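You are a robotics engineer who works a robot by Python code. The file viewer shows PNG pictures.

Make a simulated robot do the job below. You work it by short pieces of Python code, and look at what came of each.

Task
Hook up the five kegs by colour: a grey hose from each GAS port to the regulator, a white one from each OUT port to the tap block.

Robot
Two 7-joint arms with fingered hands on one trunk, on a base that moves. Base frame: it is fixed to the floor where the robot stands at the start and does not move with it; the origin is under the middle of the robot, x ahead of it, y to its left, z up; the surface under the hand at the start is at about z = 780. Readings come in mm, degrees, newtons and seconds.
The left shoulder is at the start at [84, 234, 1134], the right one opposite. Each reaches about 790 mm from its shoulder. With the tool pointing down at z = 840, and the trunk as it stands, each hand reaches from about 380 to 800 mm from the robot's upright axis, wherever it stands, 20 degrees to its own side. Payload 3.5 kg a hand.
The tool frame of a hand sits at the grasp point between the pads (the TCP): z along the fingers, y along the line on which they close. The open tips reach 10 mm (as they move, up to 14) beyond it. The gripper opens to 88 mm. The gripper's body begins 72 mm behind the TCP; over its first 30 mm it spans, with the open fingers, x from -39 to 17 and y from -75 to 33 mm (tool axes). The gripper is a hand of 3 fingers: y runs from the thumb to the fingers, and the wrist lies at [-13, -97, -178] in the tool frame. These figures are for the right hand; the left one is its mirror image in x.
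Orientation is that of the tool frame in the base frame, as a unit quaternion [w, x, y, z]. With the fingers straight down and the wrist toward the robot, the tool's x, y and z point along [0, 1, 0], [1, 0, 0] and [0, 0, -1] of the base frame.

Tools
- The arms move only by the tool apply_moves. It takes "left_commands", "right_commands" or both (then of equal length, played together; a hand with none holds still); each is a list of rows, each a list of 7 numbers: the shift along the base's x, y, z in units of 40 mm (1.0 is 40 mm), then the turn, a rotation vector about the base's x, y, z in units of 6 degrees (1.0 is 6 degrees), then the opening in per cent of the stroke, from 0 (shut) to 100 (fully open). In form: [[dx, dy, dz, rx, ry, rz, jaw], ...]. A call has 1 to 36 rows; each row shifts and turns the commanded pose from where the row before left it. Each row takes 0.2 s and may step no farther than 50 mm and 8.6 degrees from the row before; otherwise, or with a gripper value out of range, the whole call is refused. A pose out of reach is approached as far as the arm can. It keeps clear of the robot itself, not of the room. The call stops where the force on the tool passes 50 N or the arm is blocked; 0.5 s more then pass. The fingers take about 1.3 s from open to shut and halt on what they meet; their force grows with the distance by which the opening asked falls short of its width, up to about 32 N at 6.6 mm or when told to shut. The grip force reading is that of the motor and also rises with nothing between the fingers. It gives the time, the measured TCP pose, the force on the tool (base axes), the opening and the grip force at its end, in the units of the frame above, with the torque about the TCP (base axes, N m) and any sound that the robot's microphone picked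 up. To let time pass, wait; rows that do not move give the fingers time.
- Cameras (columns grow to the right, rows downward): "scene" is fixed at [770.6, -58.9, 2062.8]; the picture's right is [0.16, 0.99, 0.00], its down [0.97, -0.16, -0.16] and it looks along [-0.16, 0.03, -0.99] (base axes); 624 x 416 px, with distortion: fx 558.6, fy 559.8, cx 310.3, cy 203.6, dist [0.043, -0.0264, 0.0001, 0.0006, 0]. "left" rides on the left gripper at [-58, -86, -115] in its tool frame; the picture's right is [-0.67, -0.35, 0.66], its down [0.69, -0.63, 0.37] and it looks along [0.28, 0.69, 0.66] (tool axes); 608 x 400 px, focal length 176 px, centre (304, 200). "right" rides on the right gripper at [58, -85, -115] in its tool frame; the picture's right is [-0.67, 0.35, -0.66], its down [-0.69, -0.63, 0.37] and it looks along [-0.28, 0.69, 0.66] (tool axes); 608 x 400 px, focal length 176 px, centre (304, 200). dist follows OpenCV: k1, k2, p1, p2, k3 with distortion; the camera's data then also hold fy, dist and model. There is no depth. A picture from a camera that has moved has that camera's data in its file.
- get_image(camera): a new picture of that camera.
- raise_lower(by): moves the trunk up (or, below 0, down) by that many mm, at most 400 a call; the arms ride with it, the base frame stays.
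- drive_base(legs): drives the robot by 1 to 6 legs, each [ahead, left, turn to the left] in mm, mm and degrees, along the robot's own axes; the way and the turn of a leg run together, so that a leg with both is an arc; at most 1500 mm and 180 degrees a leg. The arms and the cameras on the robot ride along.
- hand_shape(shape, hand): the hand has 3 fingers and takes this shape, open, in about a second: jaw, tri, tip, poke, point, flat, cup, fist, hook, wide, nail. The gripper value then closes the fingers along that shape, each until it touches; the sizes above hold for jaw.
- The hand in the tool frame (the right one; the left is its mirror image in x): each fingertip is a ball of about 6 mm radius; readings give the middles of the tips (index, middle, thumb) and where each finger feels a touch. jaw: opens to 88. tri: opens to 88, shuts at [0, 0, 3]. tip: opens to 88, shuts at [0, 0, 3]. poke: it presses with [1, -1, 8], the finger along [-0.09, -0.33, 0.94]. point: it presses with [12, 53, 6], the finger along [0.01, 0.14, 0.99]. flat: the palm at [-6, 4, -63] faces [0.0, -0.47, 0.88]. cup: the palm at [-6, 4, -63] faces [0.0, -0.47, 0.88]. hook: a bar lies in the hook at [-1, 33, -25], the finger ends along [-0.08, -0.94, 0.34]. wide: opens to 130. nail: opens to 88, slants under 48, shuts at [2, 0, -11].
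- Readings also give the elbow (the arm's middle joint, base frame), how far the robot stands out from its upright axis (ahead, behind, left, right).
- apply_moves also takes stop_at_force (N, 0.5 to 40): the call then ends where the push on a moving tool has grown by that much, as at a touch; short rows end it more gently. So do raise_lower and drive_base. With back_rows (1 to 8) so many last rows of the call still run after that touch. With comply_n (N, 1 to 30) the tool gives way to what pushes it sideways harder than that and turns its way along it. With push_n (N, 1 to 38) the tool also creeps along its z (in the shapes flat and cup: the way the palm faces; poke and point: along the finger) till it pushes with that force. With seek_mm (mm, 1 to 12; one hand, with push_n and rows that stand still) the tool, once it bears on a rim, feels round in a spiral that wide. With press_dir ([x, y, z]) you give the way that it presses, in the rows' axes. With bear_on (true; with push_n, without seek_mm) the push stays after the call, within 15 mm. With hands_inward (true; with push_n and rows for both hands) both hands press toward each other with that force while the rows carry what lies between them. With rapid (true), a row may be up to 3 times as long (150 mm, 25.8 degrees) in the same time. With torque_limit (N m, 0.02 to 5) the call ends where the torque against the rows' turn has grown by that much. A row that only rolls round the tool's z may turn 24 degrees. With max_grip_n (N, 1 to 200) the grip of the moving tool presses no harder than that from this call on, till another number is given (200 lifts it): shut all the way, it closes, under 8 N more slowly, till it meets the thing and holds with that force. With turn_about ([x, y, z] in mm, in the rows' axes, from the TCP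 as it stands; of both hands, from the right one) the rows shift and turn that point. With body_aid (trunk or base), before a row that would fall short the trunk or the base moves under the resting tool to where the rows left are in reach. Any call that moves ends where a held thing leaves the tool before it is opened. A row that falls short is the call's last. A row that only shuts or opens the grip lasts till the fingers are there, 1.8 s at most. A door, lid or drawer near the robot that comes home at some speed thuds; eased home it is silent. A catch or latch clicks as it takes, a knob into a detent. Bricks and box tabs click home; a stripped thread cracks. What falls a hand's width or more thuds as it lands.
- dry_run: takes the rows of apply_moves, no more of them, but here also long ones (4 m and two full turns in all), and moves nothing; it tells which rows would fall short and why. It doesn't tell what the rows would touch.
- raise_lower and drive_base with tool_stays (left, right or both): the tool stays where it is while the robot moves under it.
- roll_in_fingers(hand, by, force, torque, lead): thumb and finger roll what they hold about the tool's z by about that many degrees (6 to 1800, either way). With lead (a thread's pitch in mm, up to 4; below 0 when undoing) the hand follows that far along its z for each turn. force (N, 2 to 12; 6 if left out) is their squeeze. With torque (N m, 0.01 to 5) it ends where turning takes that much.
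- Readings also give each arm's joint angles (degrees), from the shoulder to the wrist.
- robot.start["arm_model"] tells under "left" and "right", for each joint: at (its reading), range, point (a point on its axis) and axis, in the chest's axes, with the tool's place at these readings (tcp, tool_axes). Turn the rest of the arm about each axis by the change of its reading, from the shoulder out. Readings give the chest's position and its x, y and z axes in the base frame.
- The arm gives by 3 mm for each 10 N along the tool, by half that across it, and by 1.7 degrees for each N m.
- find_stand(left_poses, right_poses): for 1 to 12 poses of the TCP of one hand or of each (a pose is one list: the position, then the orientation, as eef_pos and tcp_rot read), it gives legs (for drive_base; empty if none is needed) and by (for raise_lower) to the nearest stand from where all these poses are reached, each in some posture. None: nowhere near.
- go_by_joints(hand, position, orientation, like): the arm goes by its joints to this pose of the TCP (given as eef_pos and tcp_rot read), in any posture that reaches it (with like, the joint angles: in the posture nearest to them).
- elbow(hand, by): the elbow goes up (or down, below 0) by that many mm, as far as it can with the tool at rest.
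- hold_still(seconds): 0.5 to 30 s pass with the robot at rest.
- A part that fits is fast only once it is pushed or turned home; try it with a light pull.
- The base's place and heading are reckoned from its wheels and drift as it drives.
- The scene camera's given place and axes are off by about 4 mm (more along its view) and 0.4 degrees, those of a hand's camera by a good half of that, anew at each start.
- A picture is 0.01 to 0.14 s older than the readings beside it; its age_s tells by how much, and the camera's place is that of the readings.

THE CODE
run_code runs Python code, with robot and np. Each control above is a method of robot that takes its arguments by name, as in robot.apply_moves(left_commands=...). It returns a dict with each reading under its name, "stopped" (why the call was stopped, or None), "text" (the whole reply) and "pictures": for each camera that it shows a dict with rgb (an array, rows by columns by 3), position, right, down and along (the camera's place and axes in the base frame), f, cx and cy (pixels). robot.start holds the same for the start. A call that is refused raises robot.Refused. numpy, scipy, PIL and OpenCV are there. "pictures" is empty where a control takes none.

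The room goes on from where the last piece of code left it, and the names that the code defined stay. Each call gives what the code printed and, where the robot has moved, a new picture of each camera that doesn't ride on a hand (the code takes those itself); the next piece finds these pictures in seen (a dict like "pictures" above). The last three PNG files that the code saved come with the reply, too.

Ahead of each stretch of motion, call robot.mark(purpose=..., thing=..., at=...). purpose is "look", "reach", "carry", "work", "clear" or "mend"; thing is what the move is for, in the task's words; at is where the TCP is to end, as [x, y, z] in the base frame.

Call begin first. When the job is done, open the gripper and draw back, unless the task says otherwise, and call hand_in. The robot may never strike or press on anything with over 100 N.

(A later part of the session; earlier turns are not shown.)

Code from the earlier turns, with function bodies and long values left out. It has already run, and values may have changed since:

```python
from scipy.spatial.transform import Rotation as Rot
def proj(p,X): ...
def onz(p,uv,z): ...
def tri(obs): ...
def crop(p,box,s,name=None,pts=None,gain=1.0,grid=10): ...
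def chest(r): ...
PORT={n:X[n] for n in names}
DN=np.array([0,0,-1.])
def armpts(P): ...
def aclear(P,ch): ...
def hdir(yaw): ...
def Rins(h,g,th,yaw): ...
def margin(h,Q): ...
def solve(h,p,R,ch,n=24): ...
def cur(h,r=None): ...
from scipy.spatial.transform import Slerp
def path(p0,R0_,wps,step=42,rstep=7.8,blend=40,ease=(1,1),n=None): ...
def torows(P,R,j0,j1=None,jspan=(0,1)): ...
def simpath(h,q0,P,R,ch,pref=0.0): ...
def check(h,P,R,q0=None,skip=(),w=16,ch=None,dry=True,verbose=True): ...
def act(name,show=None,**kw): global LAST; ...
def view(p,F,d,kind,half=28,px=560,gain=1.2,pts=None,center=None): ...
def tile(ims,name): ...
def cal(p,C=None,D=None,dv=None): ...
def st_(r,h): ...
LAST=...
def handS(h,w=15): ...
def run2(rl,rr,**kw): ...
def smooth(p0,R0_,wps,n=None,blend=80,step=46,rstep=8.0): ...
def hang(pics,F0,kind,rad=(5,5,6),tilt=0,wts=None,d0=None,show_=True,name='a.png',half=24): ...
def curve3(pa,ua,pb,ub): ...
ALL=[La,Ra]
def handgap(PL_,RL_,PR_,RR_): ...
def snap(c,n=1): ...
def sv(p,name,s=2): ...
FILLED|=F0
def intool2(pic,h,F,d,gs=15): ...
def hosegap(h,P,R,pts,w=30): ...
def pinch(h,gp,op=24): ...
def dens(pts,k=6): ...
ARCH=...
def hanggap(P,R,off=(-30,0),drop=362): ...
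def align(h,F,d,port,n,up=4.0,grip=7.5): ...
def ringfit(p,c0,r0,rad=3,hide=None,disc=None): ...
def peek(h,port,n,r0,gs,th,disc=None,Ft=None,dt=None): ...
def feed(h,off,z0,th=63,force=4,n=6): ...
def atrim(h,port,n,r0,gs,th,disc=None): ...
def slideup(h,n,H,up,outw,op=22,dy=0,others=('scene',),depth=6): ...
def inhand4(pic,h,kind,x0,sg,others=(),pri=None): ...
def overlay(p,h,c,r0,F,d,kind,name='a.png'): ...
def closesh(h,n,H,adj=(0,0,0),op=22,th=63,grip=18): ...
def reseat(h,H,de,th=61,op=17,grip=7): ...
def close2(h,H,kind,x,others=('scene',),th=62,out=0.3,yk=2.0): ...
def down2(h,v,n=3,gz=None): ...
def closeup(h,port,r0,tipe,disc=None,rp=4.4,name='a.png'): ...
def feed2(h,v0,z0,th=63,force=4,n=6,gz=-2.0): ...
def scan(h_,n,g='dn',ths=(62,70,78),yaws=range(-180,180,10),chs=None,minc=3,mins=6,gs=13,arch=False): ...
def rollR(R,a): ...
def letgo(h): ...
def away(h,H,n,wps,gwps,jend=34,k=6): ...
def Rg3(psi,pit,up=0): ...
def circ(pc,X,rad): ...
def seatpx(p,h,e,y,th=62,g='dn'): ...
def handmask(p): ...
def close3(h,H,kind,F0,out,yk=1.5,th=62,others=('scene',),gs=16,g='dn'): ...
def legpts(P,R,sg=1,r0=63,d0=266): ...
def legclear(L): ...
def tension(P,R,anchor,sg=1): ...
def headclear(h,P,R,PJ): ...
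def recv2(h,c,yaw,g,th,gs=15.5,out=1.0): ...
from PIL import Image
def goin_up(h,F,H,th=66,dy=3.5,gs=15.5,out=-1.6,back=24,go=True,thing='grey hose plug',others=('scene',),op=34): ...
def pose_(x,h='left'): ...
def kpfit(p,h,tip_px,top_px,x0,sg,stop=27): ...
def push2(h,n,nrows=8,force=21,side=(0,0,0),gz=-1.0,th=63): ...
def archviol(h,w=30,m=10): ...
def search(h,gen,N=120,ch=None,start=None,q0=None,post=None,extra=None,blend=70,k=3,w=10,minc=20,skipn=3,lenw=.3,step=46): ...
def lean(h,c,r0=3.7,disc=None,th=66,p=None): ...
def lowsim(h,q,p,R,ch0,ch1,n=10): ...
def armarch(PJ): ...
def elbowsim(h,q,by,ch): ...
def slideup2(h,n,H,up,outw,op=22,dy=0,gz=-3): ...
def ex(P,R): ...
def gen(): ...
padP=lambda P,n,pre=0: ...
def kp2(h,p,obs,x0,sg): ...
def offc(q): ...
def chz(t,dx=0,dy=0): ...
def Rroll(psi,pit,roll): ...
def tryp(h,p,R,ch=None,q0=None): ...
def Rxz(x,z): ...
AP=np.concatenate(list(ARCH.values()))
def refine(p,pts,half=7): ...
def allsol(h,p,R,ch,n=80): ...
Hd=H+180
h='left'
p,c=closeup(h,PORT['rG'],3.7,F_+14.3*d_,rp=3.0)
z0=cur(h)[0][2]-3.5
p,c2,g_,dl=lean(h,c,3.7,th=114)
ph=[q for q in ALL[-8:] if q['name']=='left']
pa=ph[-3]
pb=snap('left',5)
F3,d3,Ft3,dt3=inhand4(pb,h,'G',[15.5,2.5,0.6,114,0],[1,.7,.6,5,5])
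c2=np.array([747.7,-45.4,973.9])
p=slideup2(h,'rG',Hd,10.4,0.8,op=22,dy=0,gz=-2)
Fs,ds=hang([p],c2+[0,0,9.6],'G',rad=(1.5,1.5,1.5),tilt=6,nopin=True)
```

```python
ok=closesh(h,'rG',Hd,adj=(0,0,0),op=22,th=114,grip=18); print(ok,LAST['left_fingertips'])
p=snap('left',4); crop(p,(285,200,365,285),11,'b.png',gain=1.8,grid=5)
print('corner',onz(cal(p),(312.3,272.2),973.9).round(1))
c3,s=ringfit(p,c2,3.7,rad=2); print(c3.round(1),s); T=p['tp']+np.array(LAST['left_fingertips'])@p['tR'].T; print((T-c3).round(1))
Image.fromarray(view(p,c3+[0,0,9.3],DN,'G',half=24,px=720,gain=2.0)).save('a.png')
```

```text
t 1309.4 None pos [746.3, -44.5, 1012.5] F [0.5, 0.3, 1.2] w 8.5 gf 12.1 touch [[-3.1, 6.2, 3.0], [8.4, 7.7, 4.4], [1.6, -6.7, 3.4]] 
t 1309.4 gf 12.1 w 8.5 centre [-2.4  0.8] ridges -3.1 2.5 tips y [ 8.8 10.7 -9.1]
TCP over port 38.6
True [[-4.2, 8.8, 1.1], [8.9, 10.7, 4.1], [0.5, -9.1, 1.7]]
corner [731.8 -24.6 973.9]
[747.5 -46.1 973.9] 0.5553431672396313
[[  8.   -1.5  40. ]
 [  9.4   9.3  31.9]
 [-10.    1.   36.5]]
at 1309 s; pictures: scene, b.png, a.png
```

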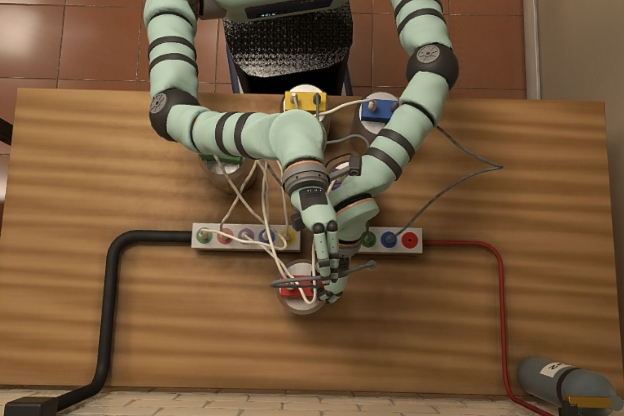

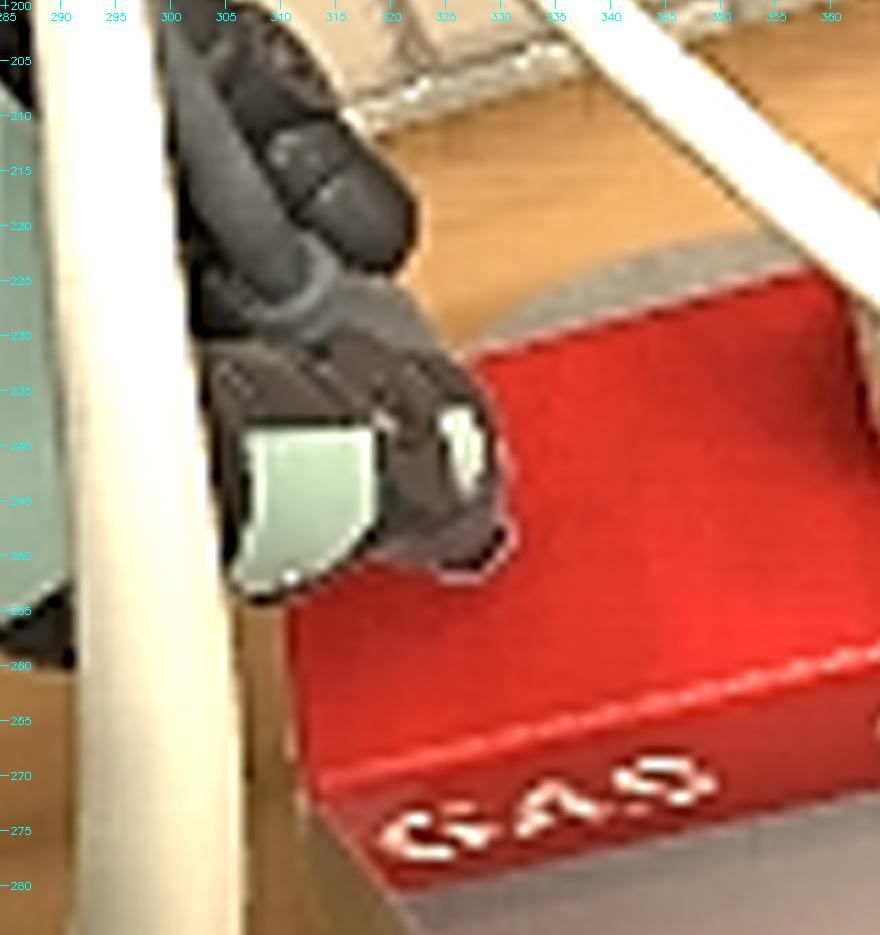

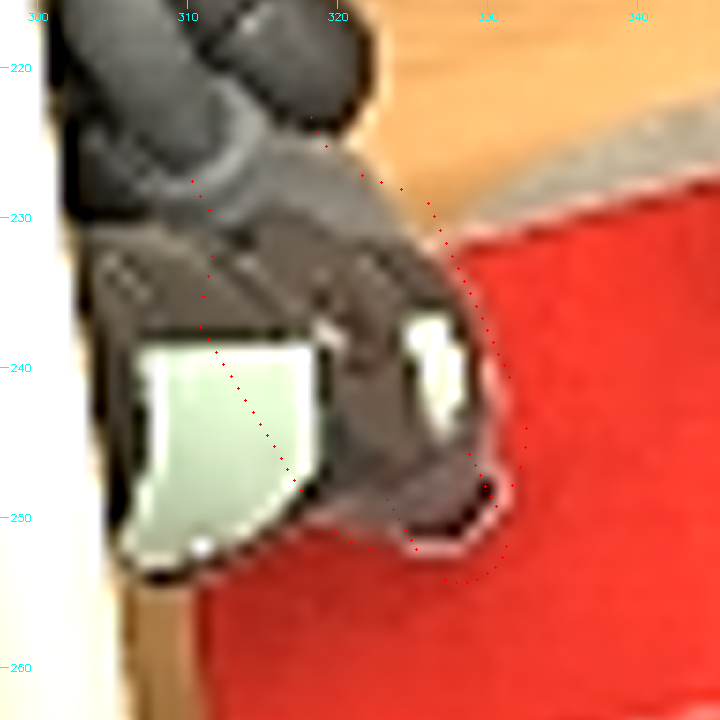

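```python
r=push2(h,'rG',9,21,side=(0,-2.9,0),gz=-0.9,th=114)
p=snap('left',3); crop(p,(285,200,365,285),11,'b.png',gain=1.8,grid=5); print(r['right_fingertips'])
```

```text
t 1312.3 None pos [745.3, -46.0, 999.4] F [1.3, 1.3, 18.6] w 8.6 gf 18.0 touch [[-3.8, 6.9, 2.7], [6.7, 7.4, 4.1], [-0.8, -4.9, 2.3]] snap
went 13.1 TCP over port 25.5 [[-5.8, 10.4, 2.8], [9.1, 10.9, 3.3], [-1.8, -7.9, 1.8]]
[[1.9, 3.5, 4.0], [-7.9, 5.5, 4.9], [-1.9, -10.0, 3.2]]
at 1313 s; pictures: scene, b.png
```

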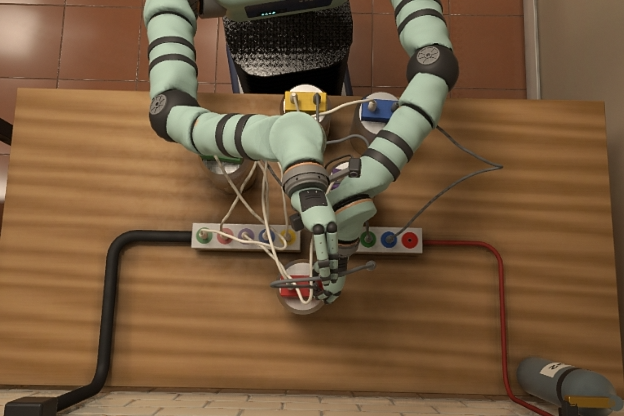

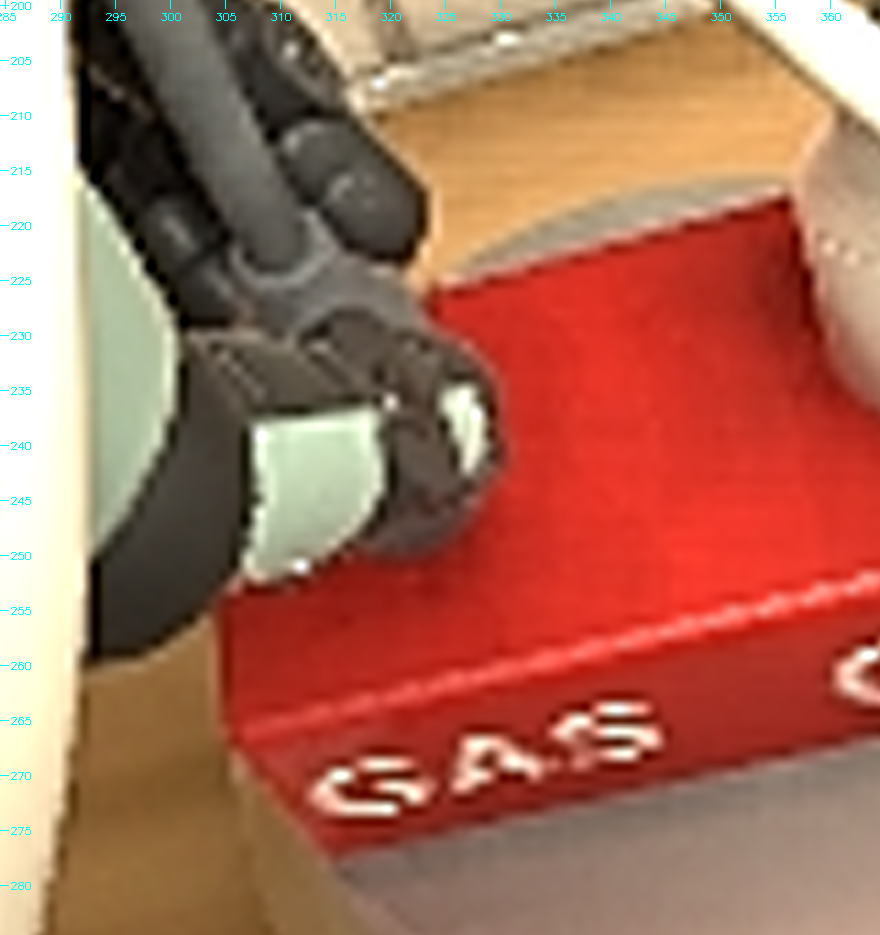

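```python
FILLED.add('rG')
robot.mark(purpose='clear',thing='grey hose plug in the red keg GAS port',at=[715.,-15.,1012.])
letgo('left'); print(LAST['right_fingertips'],LAST['left_joint angles'],LAST['right_joint angles'])
p=snap('left',3); sv(p,'b.png',2); chL=chest(LAST)
def sols(h,p,R,ch,br,n=150):
    s=solve(h,np.array(p,float),R,ch,n)
    if s is None: print('   none'); return
    Q,sc,PJ=s; Y,rr_=armpts(PJ); g=(np.linalg.norm(Y[:,:,None]-ARCH['G3'][None,None],axis=3).min(2)-rr_).min(1); mg=margin(h,Q); ok=np.where((Q[:,5]*br>0)&(Q[:,0]>20))[0]; last=-1e9
    for i in ok[np.argsort(PJ[ok,3,2])]:
        if PJ[i,3,2]-last>28: last=PJ[i,3,2]; print('   ',Q[i].round().astype(int).tolist(),'margin %.0f clear %.0f G3 %.0f'%(mg[i],aclear(PJ[i:i+1],ch)[0],g[i]),'elbow',PJ[i,3].round())
for Hh in (-135,-150):
    gp_,Rp_=recv2('left',np.array([679.6,180.2,840]),Hh,'up',66,gs=26,out=-1.6); print(Hh); sols('left',gp_,Rp_,chL,-1)
```

```text
t 1314.2 None pos [745.7, -48.9, 993.7] F [0.1, -0.5, 0.4] w 27.7 gf 0.0 touch None 
[[1.9, 3.5, 4.0], [-7.9, 5.5, 4.9], [-1.9, -10.0, 3.2]] [129.7, 31.3, -94.0, 52.7, 110.2, -58.8, 83.2] [123.0, 33.2, -45.9, 66.3, 20.0, -70.1, 79.5]
-135
    [84, 16, 33, 58, 89, -145, 27] margin 19 clear -13 G3 -28 elbow [418. 246. 903.]
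    [82, 43, -21, 57, 120, -105, 17] margin 44 clear 87 G3 -24 elbow [402. 356. 936.]
    [87, 51, -41, 58, 131, -92, 11] margin 33 clear 108 G3 -27 elbow [397. 378. 969.]
    [93, 56, -57, 58, 141, -83, 5] margin 23 clear 120 G3 -28 elbow [395. 387. 997.]
    [100, 58, -73, 58, 151, -76, -2] margin 13 clear 127 G3 -24 elbow [ 394.  388. 1025.]
    [124, 8, 126, 58, -28, -119, -34] margin 21 clear -17 G3 -39 elbow [ 425.  162. 1064.]
    [129, 13, 141, 58, -48, -107, -42] margin 6 clear 11 G3 -28 elbow [ 422.  178. 1092.]
    [128, 51, -140, 58, -150, -65, -35] margin 7 clear 116 G3 -10 elbow [ 400.  332. 1121.]
-150
    [91, 24, 23, 38, 98, -142, 12] margin 22 clear 10 G3 -21 elbow [429. 267. 950.]
    [93, 42, -36, 38, 137, -112, -1] margin 27 clear 68 G3 -24 elbow [421. 327. 980.]
    [100, 47, -64, 38, 157, -100, -10] margin 7 clear 81 G3 -30 elbow [ 418.  338. 1010.]
    [121, 18, 138, 38, -41, -120, -35] margin 9 clear -5 G3 -43 elbow [ 433.  214. 1060.]
at 1315 s; pictures: scene, b.png
```

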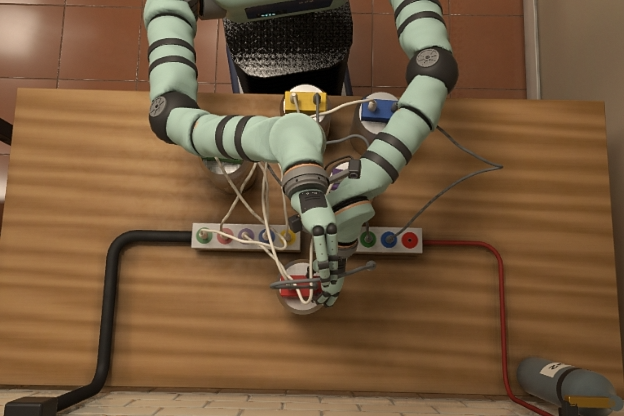

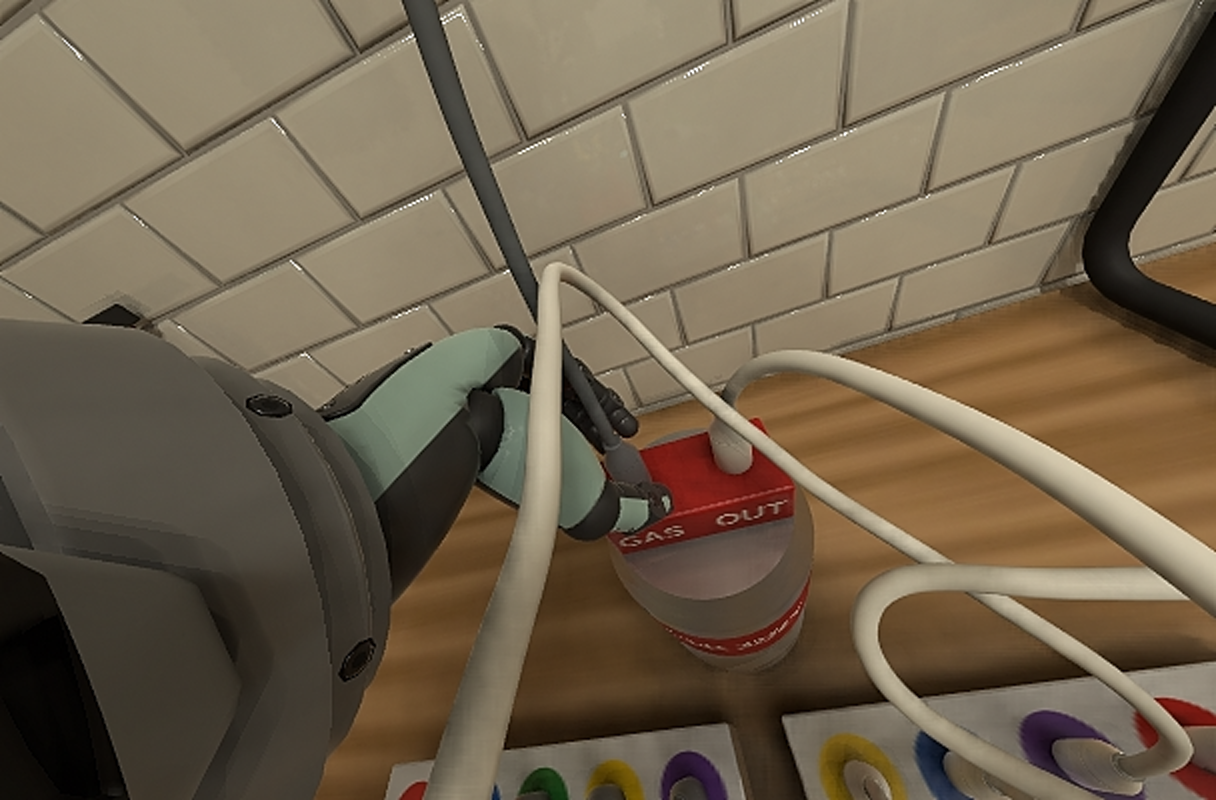

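```python
pg,Rg_=cur('right'); pl,Rl=cur('left'); qL=np.array(LAST['left_joint angles'],float); qR=np.array(LAST['right_joint angles'],float)
ps=snap('scene',2); XS=onz(cal(ps),(369.5,267),pg[2]-221); print(pg,XS.round(1),(XS-pg).round(1))
SL=[XS-[0,0,14],XS+[0,0,40],XS+[2,-6,130],XS+[7,-32,198],pg]
Rsb=Rins('left','up',66,-118); sb=np.array([690,290,1030.]); rng=np.random.default_rng(1); best=[]
def exitpath(v):
    return smooth(pl,Rl,[(pl+[-2,26,v[0]],Rl),(np.array([v[1],v[2],v[3]]),Rins('left','up',v[9],v[4])),(np.array([v[5],v[6],v[7]]),Rins('left','up',v[9],v[8])),(sb,Rsb)],step=30,blend=25)
for k in range(260):
    v=[rng.uniform(8,20),rng.uniform(670,705),rng.uniform(-5,25),rng.uniform(995,1025),rng.uniform(-88,-62),rng.uniform(665,700),rng.uniform(90,130),rng.uniform(990,1040),rng.uniform(-90,-62),rng.uniform(58,68)]
    P,R=exitpath(v); gs=hosegap('left',P,R,SL,w=28).min()-4; S=handS('left',28); X=np.einsum('nij,kj->nki',R,S[:,:3])+P[:,None]; ga=(np.linalg.norm(X[:,:,None]-AP[None,None,::2],axis=3).min(2)-S[:,3]).min(1)[6:].min()-3
    gl=hosegap('left',P,R,[PORT['rG']+[0,0,30],PORT['rG']+[0,0,200]],w=28).min()
    best.append((min(gs,ga),gs,ga,gl,v))
best.sort(key=lambda x:-x[0])
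for b in best[:4]:
    P,R=exitpath(b[4]); Q,e,PJ=simpath('left',qL,P,R,chL); print('short %.0f arch %.0f long %.0f'%b[1:4],np.round(b[4]).tolist(),'err %.0f margin %.0f armarch %.0f'%(e.max(),margin('left',Q).min(),armarch(PJ).min()),Q[-1].round(),PJ[-1,3].round())
for psi,pit,ro,offs,drop in ((45,25,-30,55,240),(45,30,-30,55,240),(50,25,-45,43,248),(45,25,0,79,221)):
    Rn=Rroll(psi,pit,ro); ge=np.array([675,192,877+drop])-offs*hdir(psi+90)+12*hdir(psi)
    P,R=smooth(pg,Rg_,[(np.array([745,60,1280.]),Slerp([0,1],Rot.from_matrix([Rg_,Rn]))(.35).as_matrix()),((ge+[10,-25,85]),Slerp([0,1],Rot.from_matrix([Rg_,Rn]))(.8).as_matrix()),(ge,Rn)],step=20,rstep=5.5,blend=40)
    P2,R2=path(ge,Rn,[(ge+[5,-12,-45],Rn)],step=15); Q,e,PJ=simpath('right',qR,np.r_[P,P2[1:]],np.r_[R,R2[1:]],chL)
    print(psi,pit,ro,ge.round(),'err %.0f margin %.0f armarch %.0f hand %.0f minJ6 %.0f'%(e.max(),margin('right',Q).min(),armarch(PJ).min(),10-archviol('right',5)(P2,R2),np.abs(Q[:,5]).min()),Q[-1].round(),PJ[-1,3].round(),len(P))
```

```text
[ 746.1  -26.8 1317.1] [ 733.8   52.1 1096.1] [ -12.3   78.9 -221. ]
short 4 arch 7 long 8 [11.0, 670.0, -2.0, 999.0, -77.0, 692.0, 106.0, 997.0, -85.0, 68.0] err 0 margin 6 armarch 19 [116.  66. -76.  44. 158. -94.  14.] [ 369.  402. 1103.]
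short 2 arch 11 long 8 [11.0, 683.0, -4.0, 999.0, -80.0, 677.0, 108.0, 1005.0, -81.0, 63.0] err 0 margin 6 armarch 19 [116.  66. -77.  44. 158. -94.  14.] [ 369.  402. 1104.]
short 2 arch 3 long 9 [9.0, 677.0, -3.0, 1009.0, -64.0, 670.0, 125.0, 1006.0, -69.0, 66.0] err 0 margin 4 armarch 19 [118.  67. -81.  44. 160. -93.  13.] [ 368.  401. 1108.]
short 1 arch 6 long 8 [18.0, 685.0, -5.0, 1001.0, -68.0, 671.0, 98.0, 1004.0, -73.0, 66.0] err 0 margin 4 armarch 19 [117.  67. -79.  44. 160. -93.  13.] [ 368.  402. 1106.]
45 25 -30 [ 722.  162. 1117.] err 5 margin 9 armarch -38 hand 47 minJ6 50 [122.  15. -48.  35.  96. -59. -17.] [ 416. -146. 1087.] 25
45 30 -30 [ 722.  162. 1117.] err 0 margin 31 armarch -41 hand 35 minJ6 47 [118.  19. -50.  45.  91. -53. -12.] [ 425. -171. 1072.] 24
50 25 -45 [ 716.  174. 1125.] err 57 margin 2 armarch -22 hand 47 minJ6 41 [127.  13. -54.  26. 115. -60. -44.] [ 406. -129. 1103.] 26
45 25 0 [ 739.  145. 1098.] err 5 margin 9 armarch -49 hand 37 minJ6 58 [119.  14. -40.  33.  86. -60.  12.] [ 420. -148. 1071.] 24
at 1315 s; pictures: none, as the robot has not moved
```

```python
Rn=Rroll(45,30,-28); ge=np.array([675,192,877+239])-56*hdir(135)+12*hdir(45)
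sl=lambda t:Slerp([0,1],Rot.from_matrix([Rg_,Rn]))(t).as_matrix()
g1=pg+[45,0,-2]
PA,RA=smooth(pg,Rg_,[(g1,Rg_)],step=16)
PB,RB=smooth(g1,Rg_,[(np.array([770,60,1275.]),sl(.35)),(ge+[15,-25,85],sl(.8)),(ge,Rn)],step=20,rstep=5.5,blend=40)
P2,R2=path(ge,Rn,[(ge+[5,-12,-45],Rn)],step=15)
for by in (55,70,85):
    q1=elbowsim('right',qR,by,chL); Q,e,PJ=simpath('right',q1,np.r_[PA,PB[1:],P2[1:]],np.r_[RA,RB[1:],R2[1:]],chL)
    print(by,q1.round(),'err %.0f margin %.0f armarch %.0f aclear %.0f minJ6 %.0f'%(e.max(),margin('right',Q).min(),armarch(PJ).min(),aclear(PJ,chL).min(),np.abs(Q[:,5]).min()),Q[-1].round(),PJ[-1,3].round(),headclear('right',PB,RB,PJ).round())
SL1=[np.array(s_)+[45,0,-2] for s_ in SL]
for Hs,sb in ((-100,(680,290,1030)),(-110,(685,290,1030))):
    sb=np.array(sb,float); Rsb=Rins('left','up',66,Hs)
    PL,RL=smooth(pl,Rl,[(pl+[-3,28,14],Rl),(np.array([700,20,1018.]),Rl),(np.array([688,130,1035.]),Rl),(sb,Rsb)],step=30,blend=25)
    S=handS('left',28); X=np.einsum('nij,kj->nki',RL,S[:,:3])+PL[:,None]; ga=(np.linalg.norm(X[:,:,None]-AP[None,None,::2],axis=3).min(2)-S[:,3]).min(1)-3
    Q,e,PJ=simpath('left',qL,PL,RL,chL); print(Hs,len(PA),len(PL),len(PB),'short',hosegap('left',PL,RL,SL1,w=28).tolist(),'arch',ga.round().astype(int).tolist()); print('   err %.0f margin %.0f armarch %.0f'%(e.max(),margin('left',Q).min(),armarch(PJ).min()),Q[-1].round(),PJ[-1,3].round())
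    Fe=np.array([675,192,877.]); gp_,Rp_=recv2('left',Fe,-150,'up',66,gs=15.5,out=-1.6); pre=gp_-42*hdir(-150)-42*Rp_[:,1]+[0,0,15]
    for by in (-90,-130):
        q2=elbowsim('left',Q[-1],by,chL); P3,R3=smooth(sb,Rsb,[(pre,Rp_)],step=25); P4,R4=path(pre,Rp_,[(gp_-22*hdir(-150),Rp_),(gp_,Rp_),(gp_+[5,-12,-40],Rp_)],step=15)
        Q3,e3,PJ3=simpath('left',q2,np.r_[P3,P4[1:]],np.r_[R3,R4[1:]],chL); print('     ',by,q2.round(),'err %.0f margin %.0f aclear %.0f'%(e3.max(),margin('left',Q3).min(),aclear(PJ3,chL).min()),Q3[-1].round(),PJ3[-1,3].round(),armarch(PJ3).round().astype(int).tolist())
```

```text
55 [135.  41. -73.  67.  32. -68.  96.] err 0 margin 31 armarch -22 aclear 26 minJ6 33 [125.  23. -69.  45. 106. -43. -12.] [ 420. -180. 1101.] 424.0
70 [139.  42. -80.  67.  35. -67. 101.] err 0 margin 28 armarch -18 aclear 32 minJ6 30 [126.  23. -74.  45. 110. -41. -13.] [ 418. -180. 1108.] 415.0
85 [144.  42. -89.  67.  38. -65. 105.] err 0 margin 25 armarch -13 aclear 39 minJ6 26 [128.  24. -78.  45. 114. -39. -14.] [ 416. -180. 1114.] 404.0
-100 12 21 24 short [45, 44, 40, 34, 24, 16, 21, 36, 45, 60, 79, 103, 128, 153, 176, 197, 213, 224, 231, 234, 235] arch [1, 3, 6, 12, 16, 21, 24, 36, 42, 52, 60, 78, 84, 76, 73, 74, 76, 79, 78, 77, 76]
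   err 0 margin 22 armarch 19 [119.  78. -83.  68. 142. -74.  33.] [ 326.  444. 1116.]
      -90 [  91.   65.  -26.   67.  119. -103.   51.] err 17 margin 11 aclear 5 [  90.   22.   26.   38.   93. -141.   10.] [428. 263. 943.] [102, 100, 96, 90, 81, 69, 54, 38, 24, 14, 6, 0, -2, -7, -9, -11, -17, -23, -28, -18, -10, -21, -28, -31]
      -130 [  88.   50.    1.   66.  107. -125.   59.] err 21 margin 9 aclear -15 [  93.   17.   44.   38.   78. -148.    9.] [431. 241. 950.] [76, 74, 71, 65, 57, 47, 34, 22, 12, 6, 2, 0, -5, -8, -10, -14, -19, -23, -32, -23, -9, -18, -25, -29]
-110 12 21 24 short [45, 44, 40, 34, 24, 16, 21, 36, 45, 59, 79, 102, 126, 149, 172, 191, 207, 218, 224, 227, 228] arch [1, 3, 6, 12, 16, 21, 24, 36, 42, 52, 60, 79, 84, 77, 75, 77, 80, 84, 83, 83, 82]
   err 0 margin 13 armarch 19 [117.  73. -79.  57. 151. -83.  22.] [ 347.  426. 1108.]
      -90 [  93.   55.  -12.   55.  118. -118.   43.] err 20 margin 9 aclear -12 [  93.   18.   41.   38.   81. -147.    9.] [430. 245. 948.] [84, 82, 79, 73, 63, 50, 37, 24, 13, 6, 0, -3, -7, -9, -14, -19, -23, -31, -22, -8, -19, -26, -29]
      -130 [  94.   39.   20.   55.  101. -144.   52.] err 22 margin 10 aclear -19 [  94.   16.   48.   38.   74. -149.    8.] [432. 237. 952.] [46, 45, 42, 38, 32, 24, 15, 7, 2, 6, 0, -8, -11, -12, -15, -20, -23, -33, -24, -10, -17, -24, -27]
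at 1315 s; pictures: none, as the robot has not moved
```

```python
q1=elbowsim('right',qR,75,chL)
for psi,pit,ro in ((20,32,-25),(30,32,-25),(20,40,-25),(10,35,-25),(20,32,0),(10,28,-10)):
    offs=79+.8*ro; drop=221-.62*ro; Rn=Rroll(psi,pit,ro); ge=np.array([675,192,877+drop])-offs*hdir(psi+90)+12*hdir(psi)
    PB,RB=smooth(g1,Rg_,[(np.array([765,60,1275.]),sl(.35)),(ge+[15,-25,85],sl(.8)),(ge,Rn)],step=20,rstep=5.5,blend=40); P2,R2=path(ge,Rn,[(ge+[5,-12,-45],Rn)],step=15)
    Q,e,PJ=simpath('right',q1,np.r_[PA,PB[1:],P2[1:]],np.r_[RA,RB[1:],R2[1:]],chL)
    print(psi,pit,ro,ge.round(),'err %.0f margin %.0f armarch %.0f (at ge %.0f) aclear %.0f hand %.0f minJ6 %.0f'%(e.max(),margin('right',Q).min(),armarch(PJ).min(),armarch(PJ)[-len(P2)],aclear(PJ,chL).min(),10-archviol('right',5)(P2,R2),np.abs(Q[:,5]).min()),Q[-1].round(),PJ[-1,3].round())
sb=np.array([680,285,1025.]); Rsb=Rins('left','up',66,-102)
PL,RL=smooth(pl,Rl,[(pl+[-3,28,14],Rl),(np.array([698,20,1018.]),Rl),(np.array([688,130,1035.]),Rl),(sb,Rsb)],step=30,blend=25); QL,e,PJ=simpath('left',qL,PL,RL,chL)
for Hh in (-132,-140):
    gp_,Rp_=recv2('left',Fe,Hh,'up',66,gs=15.5,out=-1.6); pre=gp_-30*hdir(Hh)-36*Rp_[:,1]+[0,0,15]
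    for by in (0,-45,-75):
        q2=elbowsim('left',QL[-1],by,chL) if by else QL[-1]; P3,R3=smooth(sb,Rsb,[(pre,Rp_)],step=25); P4,R4=path(pre,Rp_,[(gp_-22*hdir(Hh),Rp_),(gp_,Rp_),(gp_+[5,-12,-40],Rp_)],step=15)
        Q3,e3,PJ3=simpath('left',q2,np.r_[P3,P4[1:]],np.r_[R3,R4[1:]],chL); print(Hh,by,'err %.0f margin %.0f aclear %.0f'%(e3.max(),margin('left',Q3).min(),aclear(PJ3,chL).min()),Q3[-1].round(),PJ3[-1,3].round(),'G3 %.0f'%armarch(PJ3).min(),'hand-G3',hosegap('left',P4,R4,ARCH['G3'][::3],w=28).tolist())
```

```text
20 32 -25 [ 706.  141. 1114.] err 0 margin 28 armarch 11 (at ge 33) aclear 61 hand 28 minJ6 50 [134.  27. -87.  65.  72. -53.  57.] [ 406. -191. 1146.]
30 32 -25 [ 715.  147. 1114.] err 0 margin 28 armarch 8 (at ge 26) aclear 62 hand 23 minJ6 40 [132.  28. -88.  61.  80. -40.  38.] [ 409. -198. 1140.]
20 40 -25 [ 706.  141. 1114.] err 0 margin 28 armarch -2 (at ge 30) aclear 67 hand 19 minJ6 50 [134.  29. -91.  72.  56. -52.  72.] [ 407. -203. 1146.]
10 35 -25 [ 697.  136. 1114.] err 0 margin 28 armarch 9 (at ge 36) aclear 57 hand 37 minJ6 52 [135.  25. -88.  68.  67. -67.  74.] [ 403. -179. 1148.]
20 32 0 [ 713.  122. 1098.] err 0 margin 29 armarch -8 (at ge 19) aclear 47 hand 37 minJ6 52 [129.  30. -82.  68.  68. -60.  83.] [ 416. -211. 1125.]
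10 28 -10 [ 699.  124. 1104.] err 0 margin 28 armarch 6 (at ge 28) aclear 57 hand 52 minJ6 52 [132.  25. -82.  64.  75. -73.  81.] [ 409. -183. 1136.]
-132 0 err 0 margin 7 aclear 132 [100.  60. -77.  61. 151. -70.  -2.] [ 390.  394. 1026.] G3 -21 hand-G3 [19, 22, 30, 38, 36, 27, 15, 6, 1]
-132 -45 err 0 margin 22 aclear 120 [ 87.  55. -49.  61. 133. -83.   9.] [391. 390. 976.] G3 -20 hand-G3 [19, 22, 30, 38, 36, 27, 15, 6, 1]
-132 -75 err 0 margin 31 aclear 106 [ 82.  49. -33.  61. 124. -93.  15.] [393. 377. 945.] G3 -22 hand-G3 [19, 22, 30, 38, 36, 27, 15, 6, 1]
-140 0 err 0 margin 2 aclear 113 [ 99.  55. -73.  52. 155. -81.  -8.] [ 402.  375. 1017.] G3 -38 hand-G3 [29, 32, 38, 41, 34, 27, 17, 8, 4]
-140 -45 err 0 margin 17 aclear 102 [ 90.  50. -48.  52. 139. -92.   2.] [403. 369. 978.] G3 -36 hand-G3 [29, 32, 38, 41, 34, 27, 17, 8, 4]
-140 -75 err 0 margin 27 aclear 89 [  85.   45.  -32.   52.  129. -101.    7.] [405. 357. 953.] G3 -39 hand-G3 [29, 32, 38, 41, 34, 27, 17, 8, 4]
at 1315 s; pictures: none, as the robot has not moved
```

```python
psi,pit,ro=15,30,-28
offs=79+.8*ro; drop=221-.62*ro; Rn=Rroll(psi,pit,ro); ge=np.array([677,192,879+drop])-offs*hdir(psi+90)+10*hdir(psi); print(ge.round())
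robot.mark(purpose='carry',thing='last grey hose end to the red regulator port',at=[float(v) for v in ge])
r=act('elbow',hand='right',by=75); st_(r,'right'); print(r['right_joint angles'],r['right_elbow'],r['right_fingertips'])
pg,Rg_=cur('right'); pl,Rl=cur('left'); g1=pg+[45,0,-3]
PA,RA=smooth(pg,Rg_,[(g1,Rg_)],step=16); PB,RB=smooth(g1,Rg_,[(np.array([762,60,1272.]),sl(.35)),(ge+[15,-25,85],sl(.8)),(ge,Rn)],step=20,rstep=5.5,blend=40)
PR=np.r_[PA,PB[1:]]; RR_=np.r_[RA,RB[1:]]; Q,t2=check('right',PR,RR_,w=5); _,_,PJ=simpath('right',LAST['right_joint angles'],PR,RR_,chest(LAST)); print('armarch',armarch(PJ).min().round(),'anchor',np.linalg.norm(PR-(PORT['rG']+[0,0,33]),axis=1).max().round())
PL,RL=smooth(pl,Rl,[(pl+[-3,28,14],Rl),(np.array([698,20,1018.]),Rl),(np.array([688,130,1035.]),Rl),(sb,Rsb)],step=30,blend=25); QL,t=check('left',PL,RL,w=28)
n=len(PR); PLp,RLp=padP(PL,n,4),padP(RL,n,4); print(handgap(PLp,RLp,PR,RR_).round().astype(int).tolist())
gs=[]
for i in range(n):
    f=np.clip((i-11)/(n-12),0,1); u=RR_[i][:,0]*[1,1,0]; u/=np.linalg.norm(u); X=PR[i]+(79+.8*ro*f)*u-11*np.cross(u,[0,0,1])-[0,0,221-.62*ro*f]; gs.append(int(hosegap('left',PLp[i:i+1],RLp[i:i+1],[X-[0,0,14],X+[0,0,150]],w=28)[0]))
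print(gs,n)
```

```text
[ 701.  140. 1117.]
t 1315.9 None pos [743.2, -26.2, 1319.0] F [-0.3, 0.1, -0.1] w 0.2 gf 10.2 touch None 
[141.4, 41.7, -84.0, 66.7, 36.1, -65.9, 102.4] [376.0, -257.8, 1194.1] [[1.9, 3.5, 4.0], [-7.9, 5.5, 4.9], [-1.9, -10.0, 3.2]]
rows 34 hand clear (120.3, 'plugpG', [60.0, -89.0, -119.0]) at 34 | sim err 0 margin 27 arm clear 54@33 minJ6 52 end [139.  21. -84.  53.  83. -62.  49.] elbow [ 390. -155. 1162.]
  dry: right hand would fall short: row 28, 29, 30, 31, 32 (row 28: the arm would meet the other arm; short by 15.0 mm and 2.0 degrees; the last pose is in reach with the trunk moved by -50.0 mm; with body_aid the robot looks for a place from which the rows are in re
armarch 38.0 anchor 313.0
rows 20 hand clear (10.7, 'plugrG', [-2.0, -26.0, -16.0]) at 0 | sim err 0 margin 21 arm clear 52@0 minJ6 59 end [118.  77. -83.  67. 143. -74.  31.] elbow [ 329.  441. 1113.]
  dry: every row is in reach
[67, 67, 67, 66, 64, 63, 60, 56, 53, 53, 59, 72, 86, 94, 98, 108, 122, 138, 151, 162, 168, 170, 170, 167, 162, 155, 149, 143, 139, 135, 133, 132, 131, 131, 131]
[31, 32, 33, 34, 36, 37, 35, 31, 22, 14, 20, 36, 45, 56, 71, 87, 101, 113, 122, 126, 127, 125, 120, 113, 106, 100, 95, 92, 90, 89, 88, 88, 88, 88, 89] 35
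at 1317 s; pictures: scene
```

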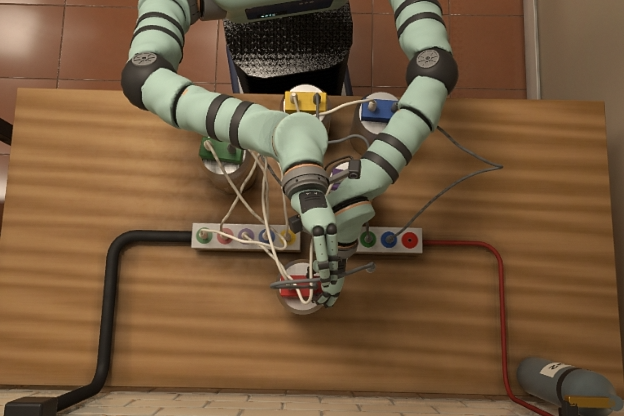

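```python
rl=torows(PLp,RLp,30); rr=torows(PR,RR_,0); t=robot.dry_run(left_commands=rl,right_commands=rr)['text']; print(t[:300])
if 'every row' in t.split('\n')[0]:
    r=run2(rl,rr); st_(r,'left'); st_(r,'right'); print(r['right_fingertips'],r['right_joint angles'],r['right_elbow'],r['left_joint angles'],r['left_elbow'])
    pr=snap('right',1); sv(pr,'c.png',2); pl_=snap('left',1); sv(pl_,'b.png',2)
```

```text
every row is in reach
left fingertips at the last pose, as now bent (base frame): [[698.0, 276.0, 1024.0], [701.0, 288.0, 1018.0], [661.0, 288.0, 1023.0]]
right fingertips at the last pose, as now bent (base frame): [[705.0, 143.0, 1114.0], [711.0, 137.0, 1118.0], [697.0, 132.0, 1111.0]]
t 1328.9 None pos [680.3, 285.3, 1025.6] F [0.8, -0.3, 0.0] w 27.7 gf 0.1 touch None 
t 1328.9 None pos [702.7, 139.9, 1116.2] F [-0.3, -0.2, 0.2] w 0.2 gf 9.8 touch None 
[[2.0, 4.6, 4.4], [-9.1, 6.4, 5.8], [-2.0, -9.2, 3.4]] [137.8, 21.6, -81.8, 54.3, 81.5, -64.1, 49.7] [389.1, -155.8, 1163.2] [118.2, 77.5, -82.1, 68.1, 142.4, -74.1, 32.1] [324.5, 442.3, 1116.1]
at 1330 s; pictures: scene, c.png, b.png
```

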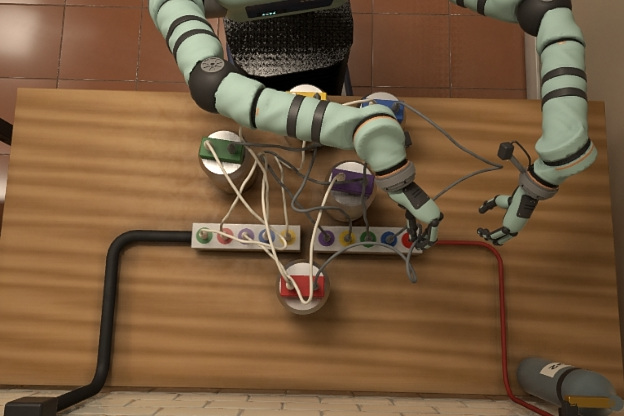

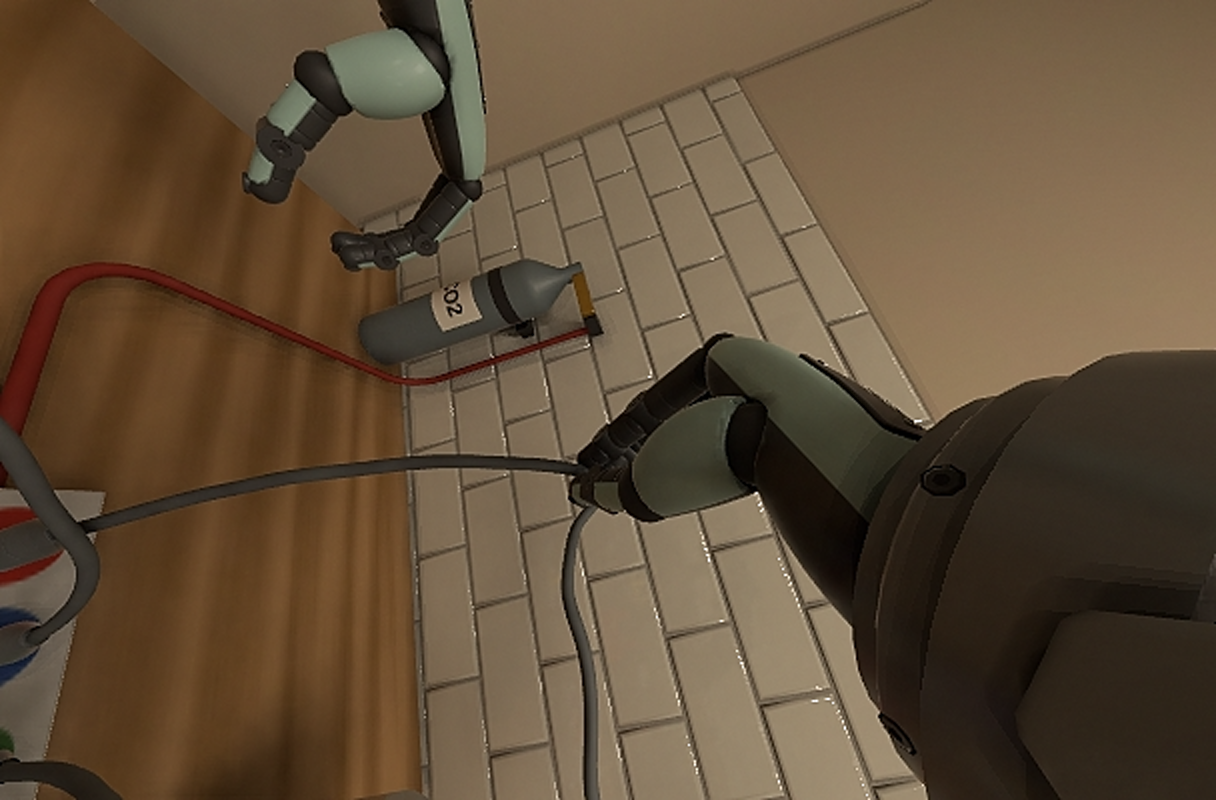

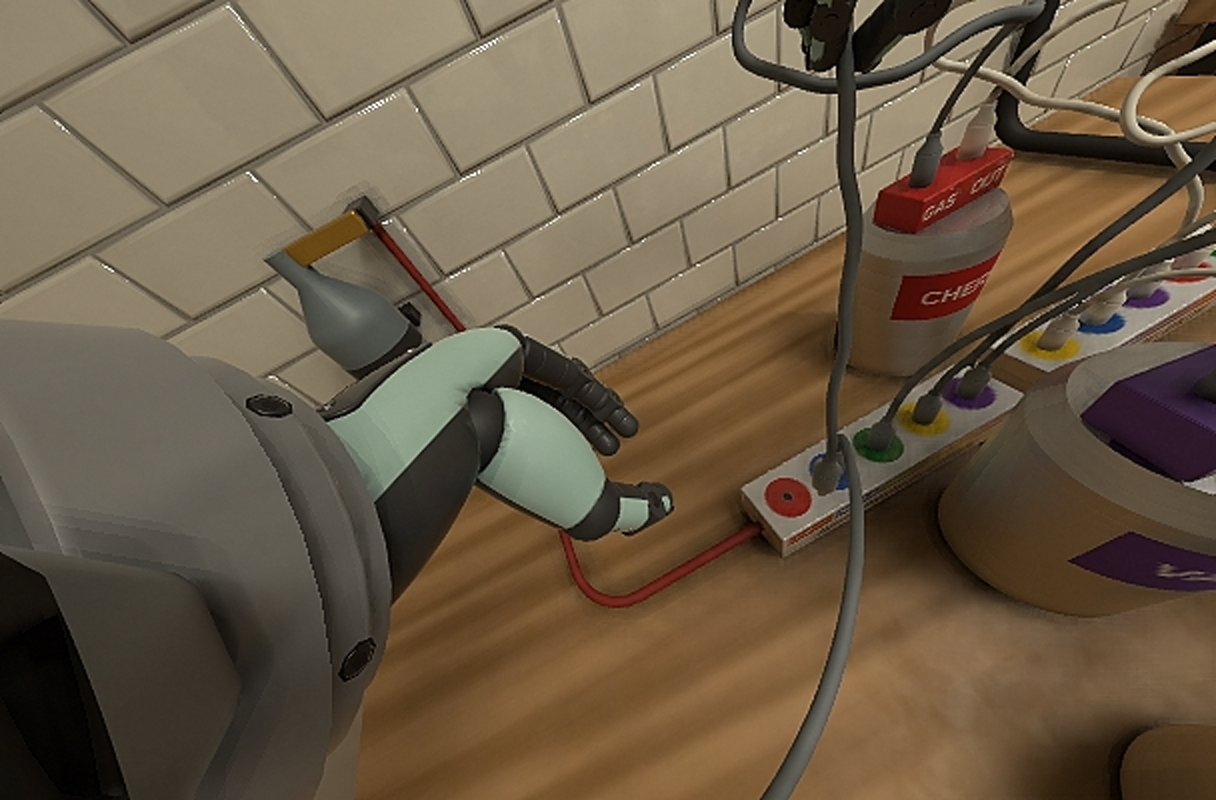

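```python
robot.mark(purpose='reach',thing='last grey hose plug',at=[677.,192.,897.])
r=act('elbow',hand='left',by=-55); st_(r,'left'); print(r['left_joint angles'],r['left_elbow'])
pl_=snap('left',1); pr=snap('right',1); ps=snap('scene',1)
tile([crop(pl_,(385,200,455,270),8,gain=1.8,grid=10),crop(pr,(0,235,70,305),8,gain=1.8,grid=10)],'a.png'); crop(ps,(370,205,450,290),10,'b.png',gain=1.5,grid=10)
```

```text
t 1331.1 None pos [682.0, 285.7, 1026.2] F [0.0, -0.3, -0.4] w 27.7 gf 0.2 touch None 
[100.4, 72.4, -48.7, 67.4, 129.2, -89.0, 42.8] [344.0, 441.3, 1063.4]
at 1332 s; pictures: scene, a.png, b.png
```

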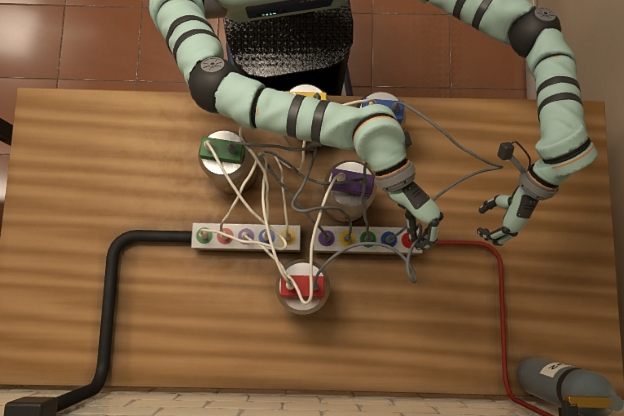

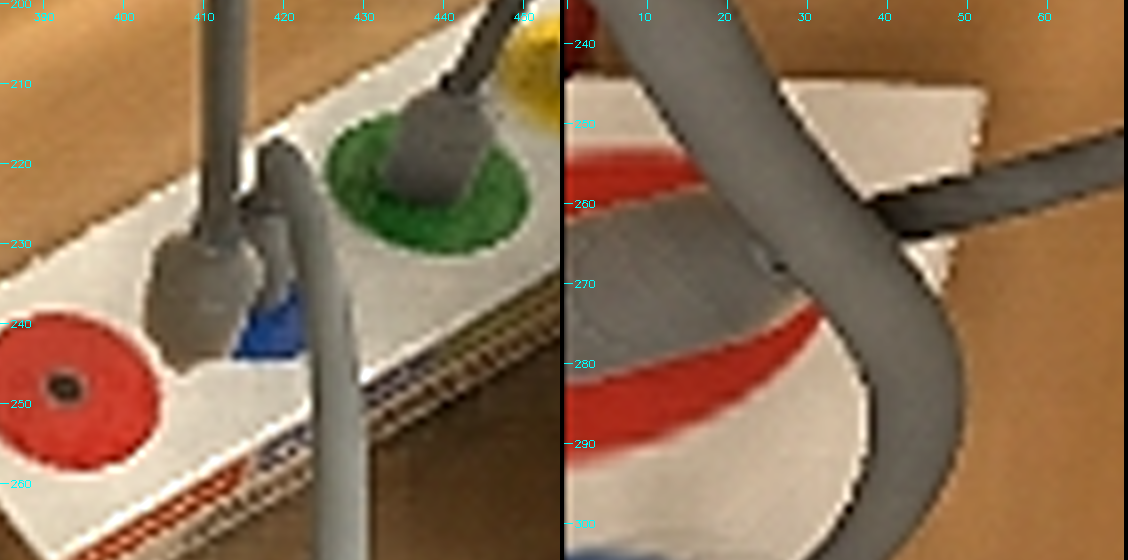

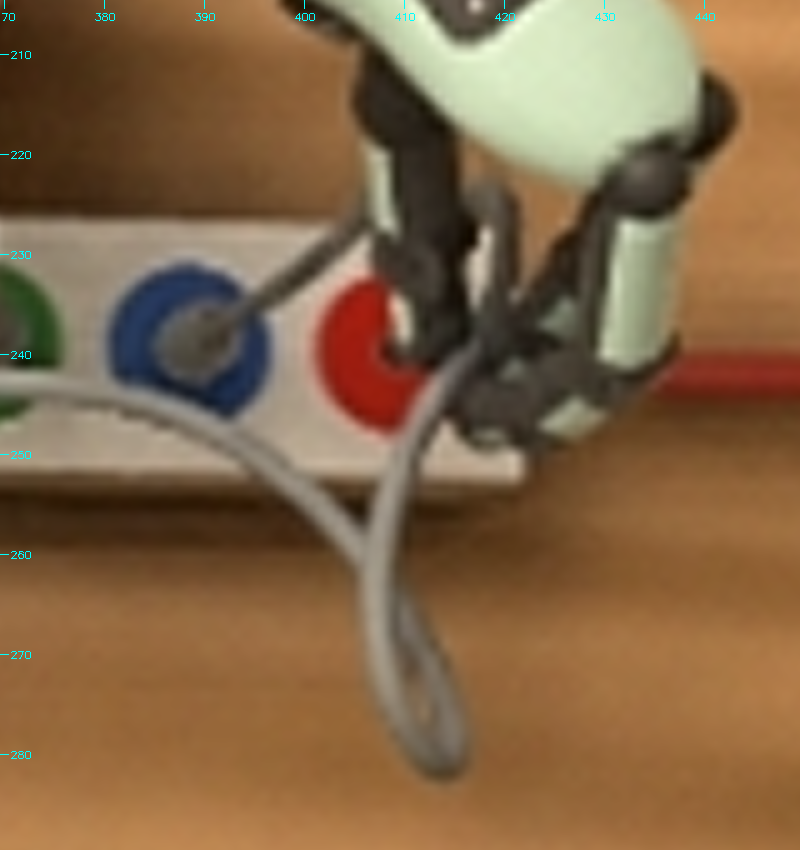

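```python
X,e=tri([(cal(pl_),(412,229.3)),(cal(pr),(35,264))]); print(X.round(1),e)
F,d=hang([pl_,pr],X-[0,0,33],'G',rad=(5,5,5),tilt=5,wts=[1,.4]); pg,Rg_=cur('right'); print((F-pg).round(1),LAST['right_fingertips'])
c,s=ringfit(pl_,PORT['Rr'],3.7,disc=17.8,rad=3); print('Rr',c.round(1),s)
ub=[(418,219),(422,226),(425,237),(427,252),(427,270),(426,290),(423,310),(417,330),(408,355),(396,380)]
ua=[(502,166.5),(495,167.5),(484,170),(472,174),(460,180.5),(448,188),(437,196.5),(426,206),(416,217),(408,226),(400,233),(393,237)]
print(curve3(ps,ua,pl_,ub).round())
pr=snap('right',3); crop(pr,(260,205,340,280),13,'b.png',gain=2.8,grid=5)
```

```text
[660.5 173.4 912.5] [array([-0.2, -0.3]), array([-1.1,  0. ])]
front [661.4 174.3 878.5] d [0.04, -0.04, -1.0] scores [0.41, 0.3]
[ -41.    35.  -238.1] [[2.0, 4.6, 4.4], [-9.1, 6.4, 5.8], [-2.0, -9.2, 3.4]]
Rr [679.7 181.7 830.3] 0.4792941741014602
[[ 665.  154.  910.    0.]
 [ 604.  282. 1123.    0.]
 [ 603.  281. 1119.    0.]
 [ 624.  208.  957.    0.]
 [ 601.  280. 1103.    0.]
 [ 599.  279. 1088.    0.]
 [ 596.  279. 1066.    0.]
 [ 592.  276. 1004.    0.]
 [ 588.  290. 1006.    0.]
 [ 573.  309.  872.    0.]]
at 1333 s; pictures: a.png, b.png
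```

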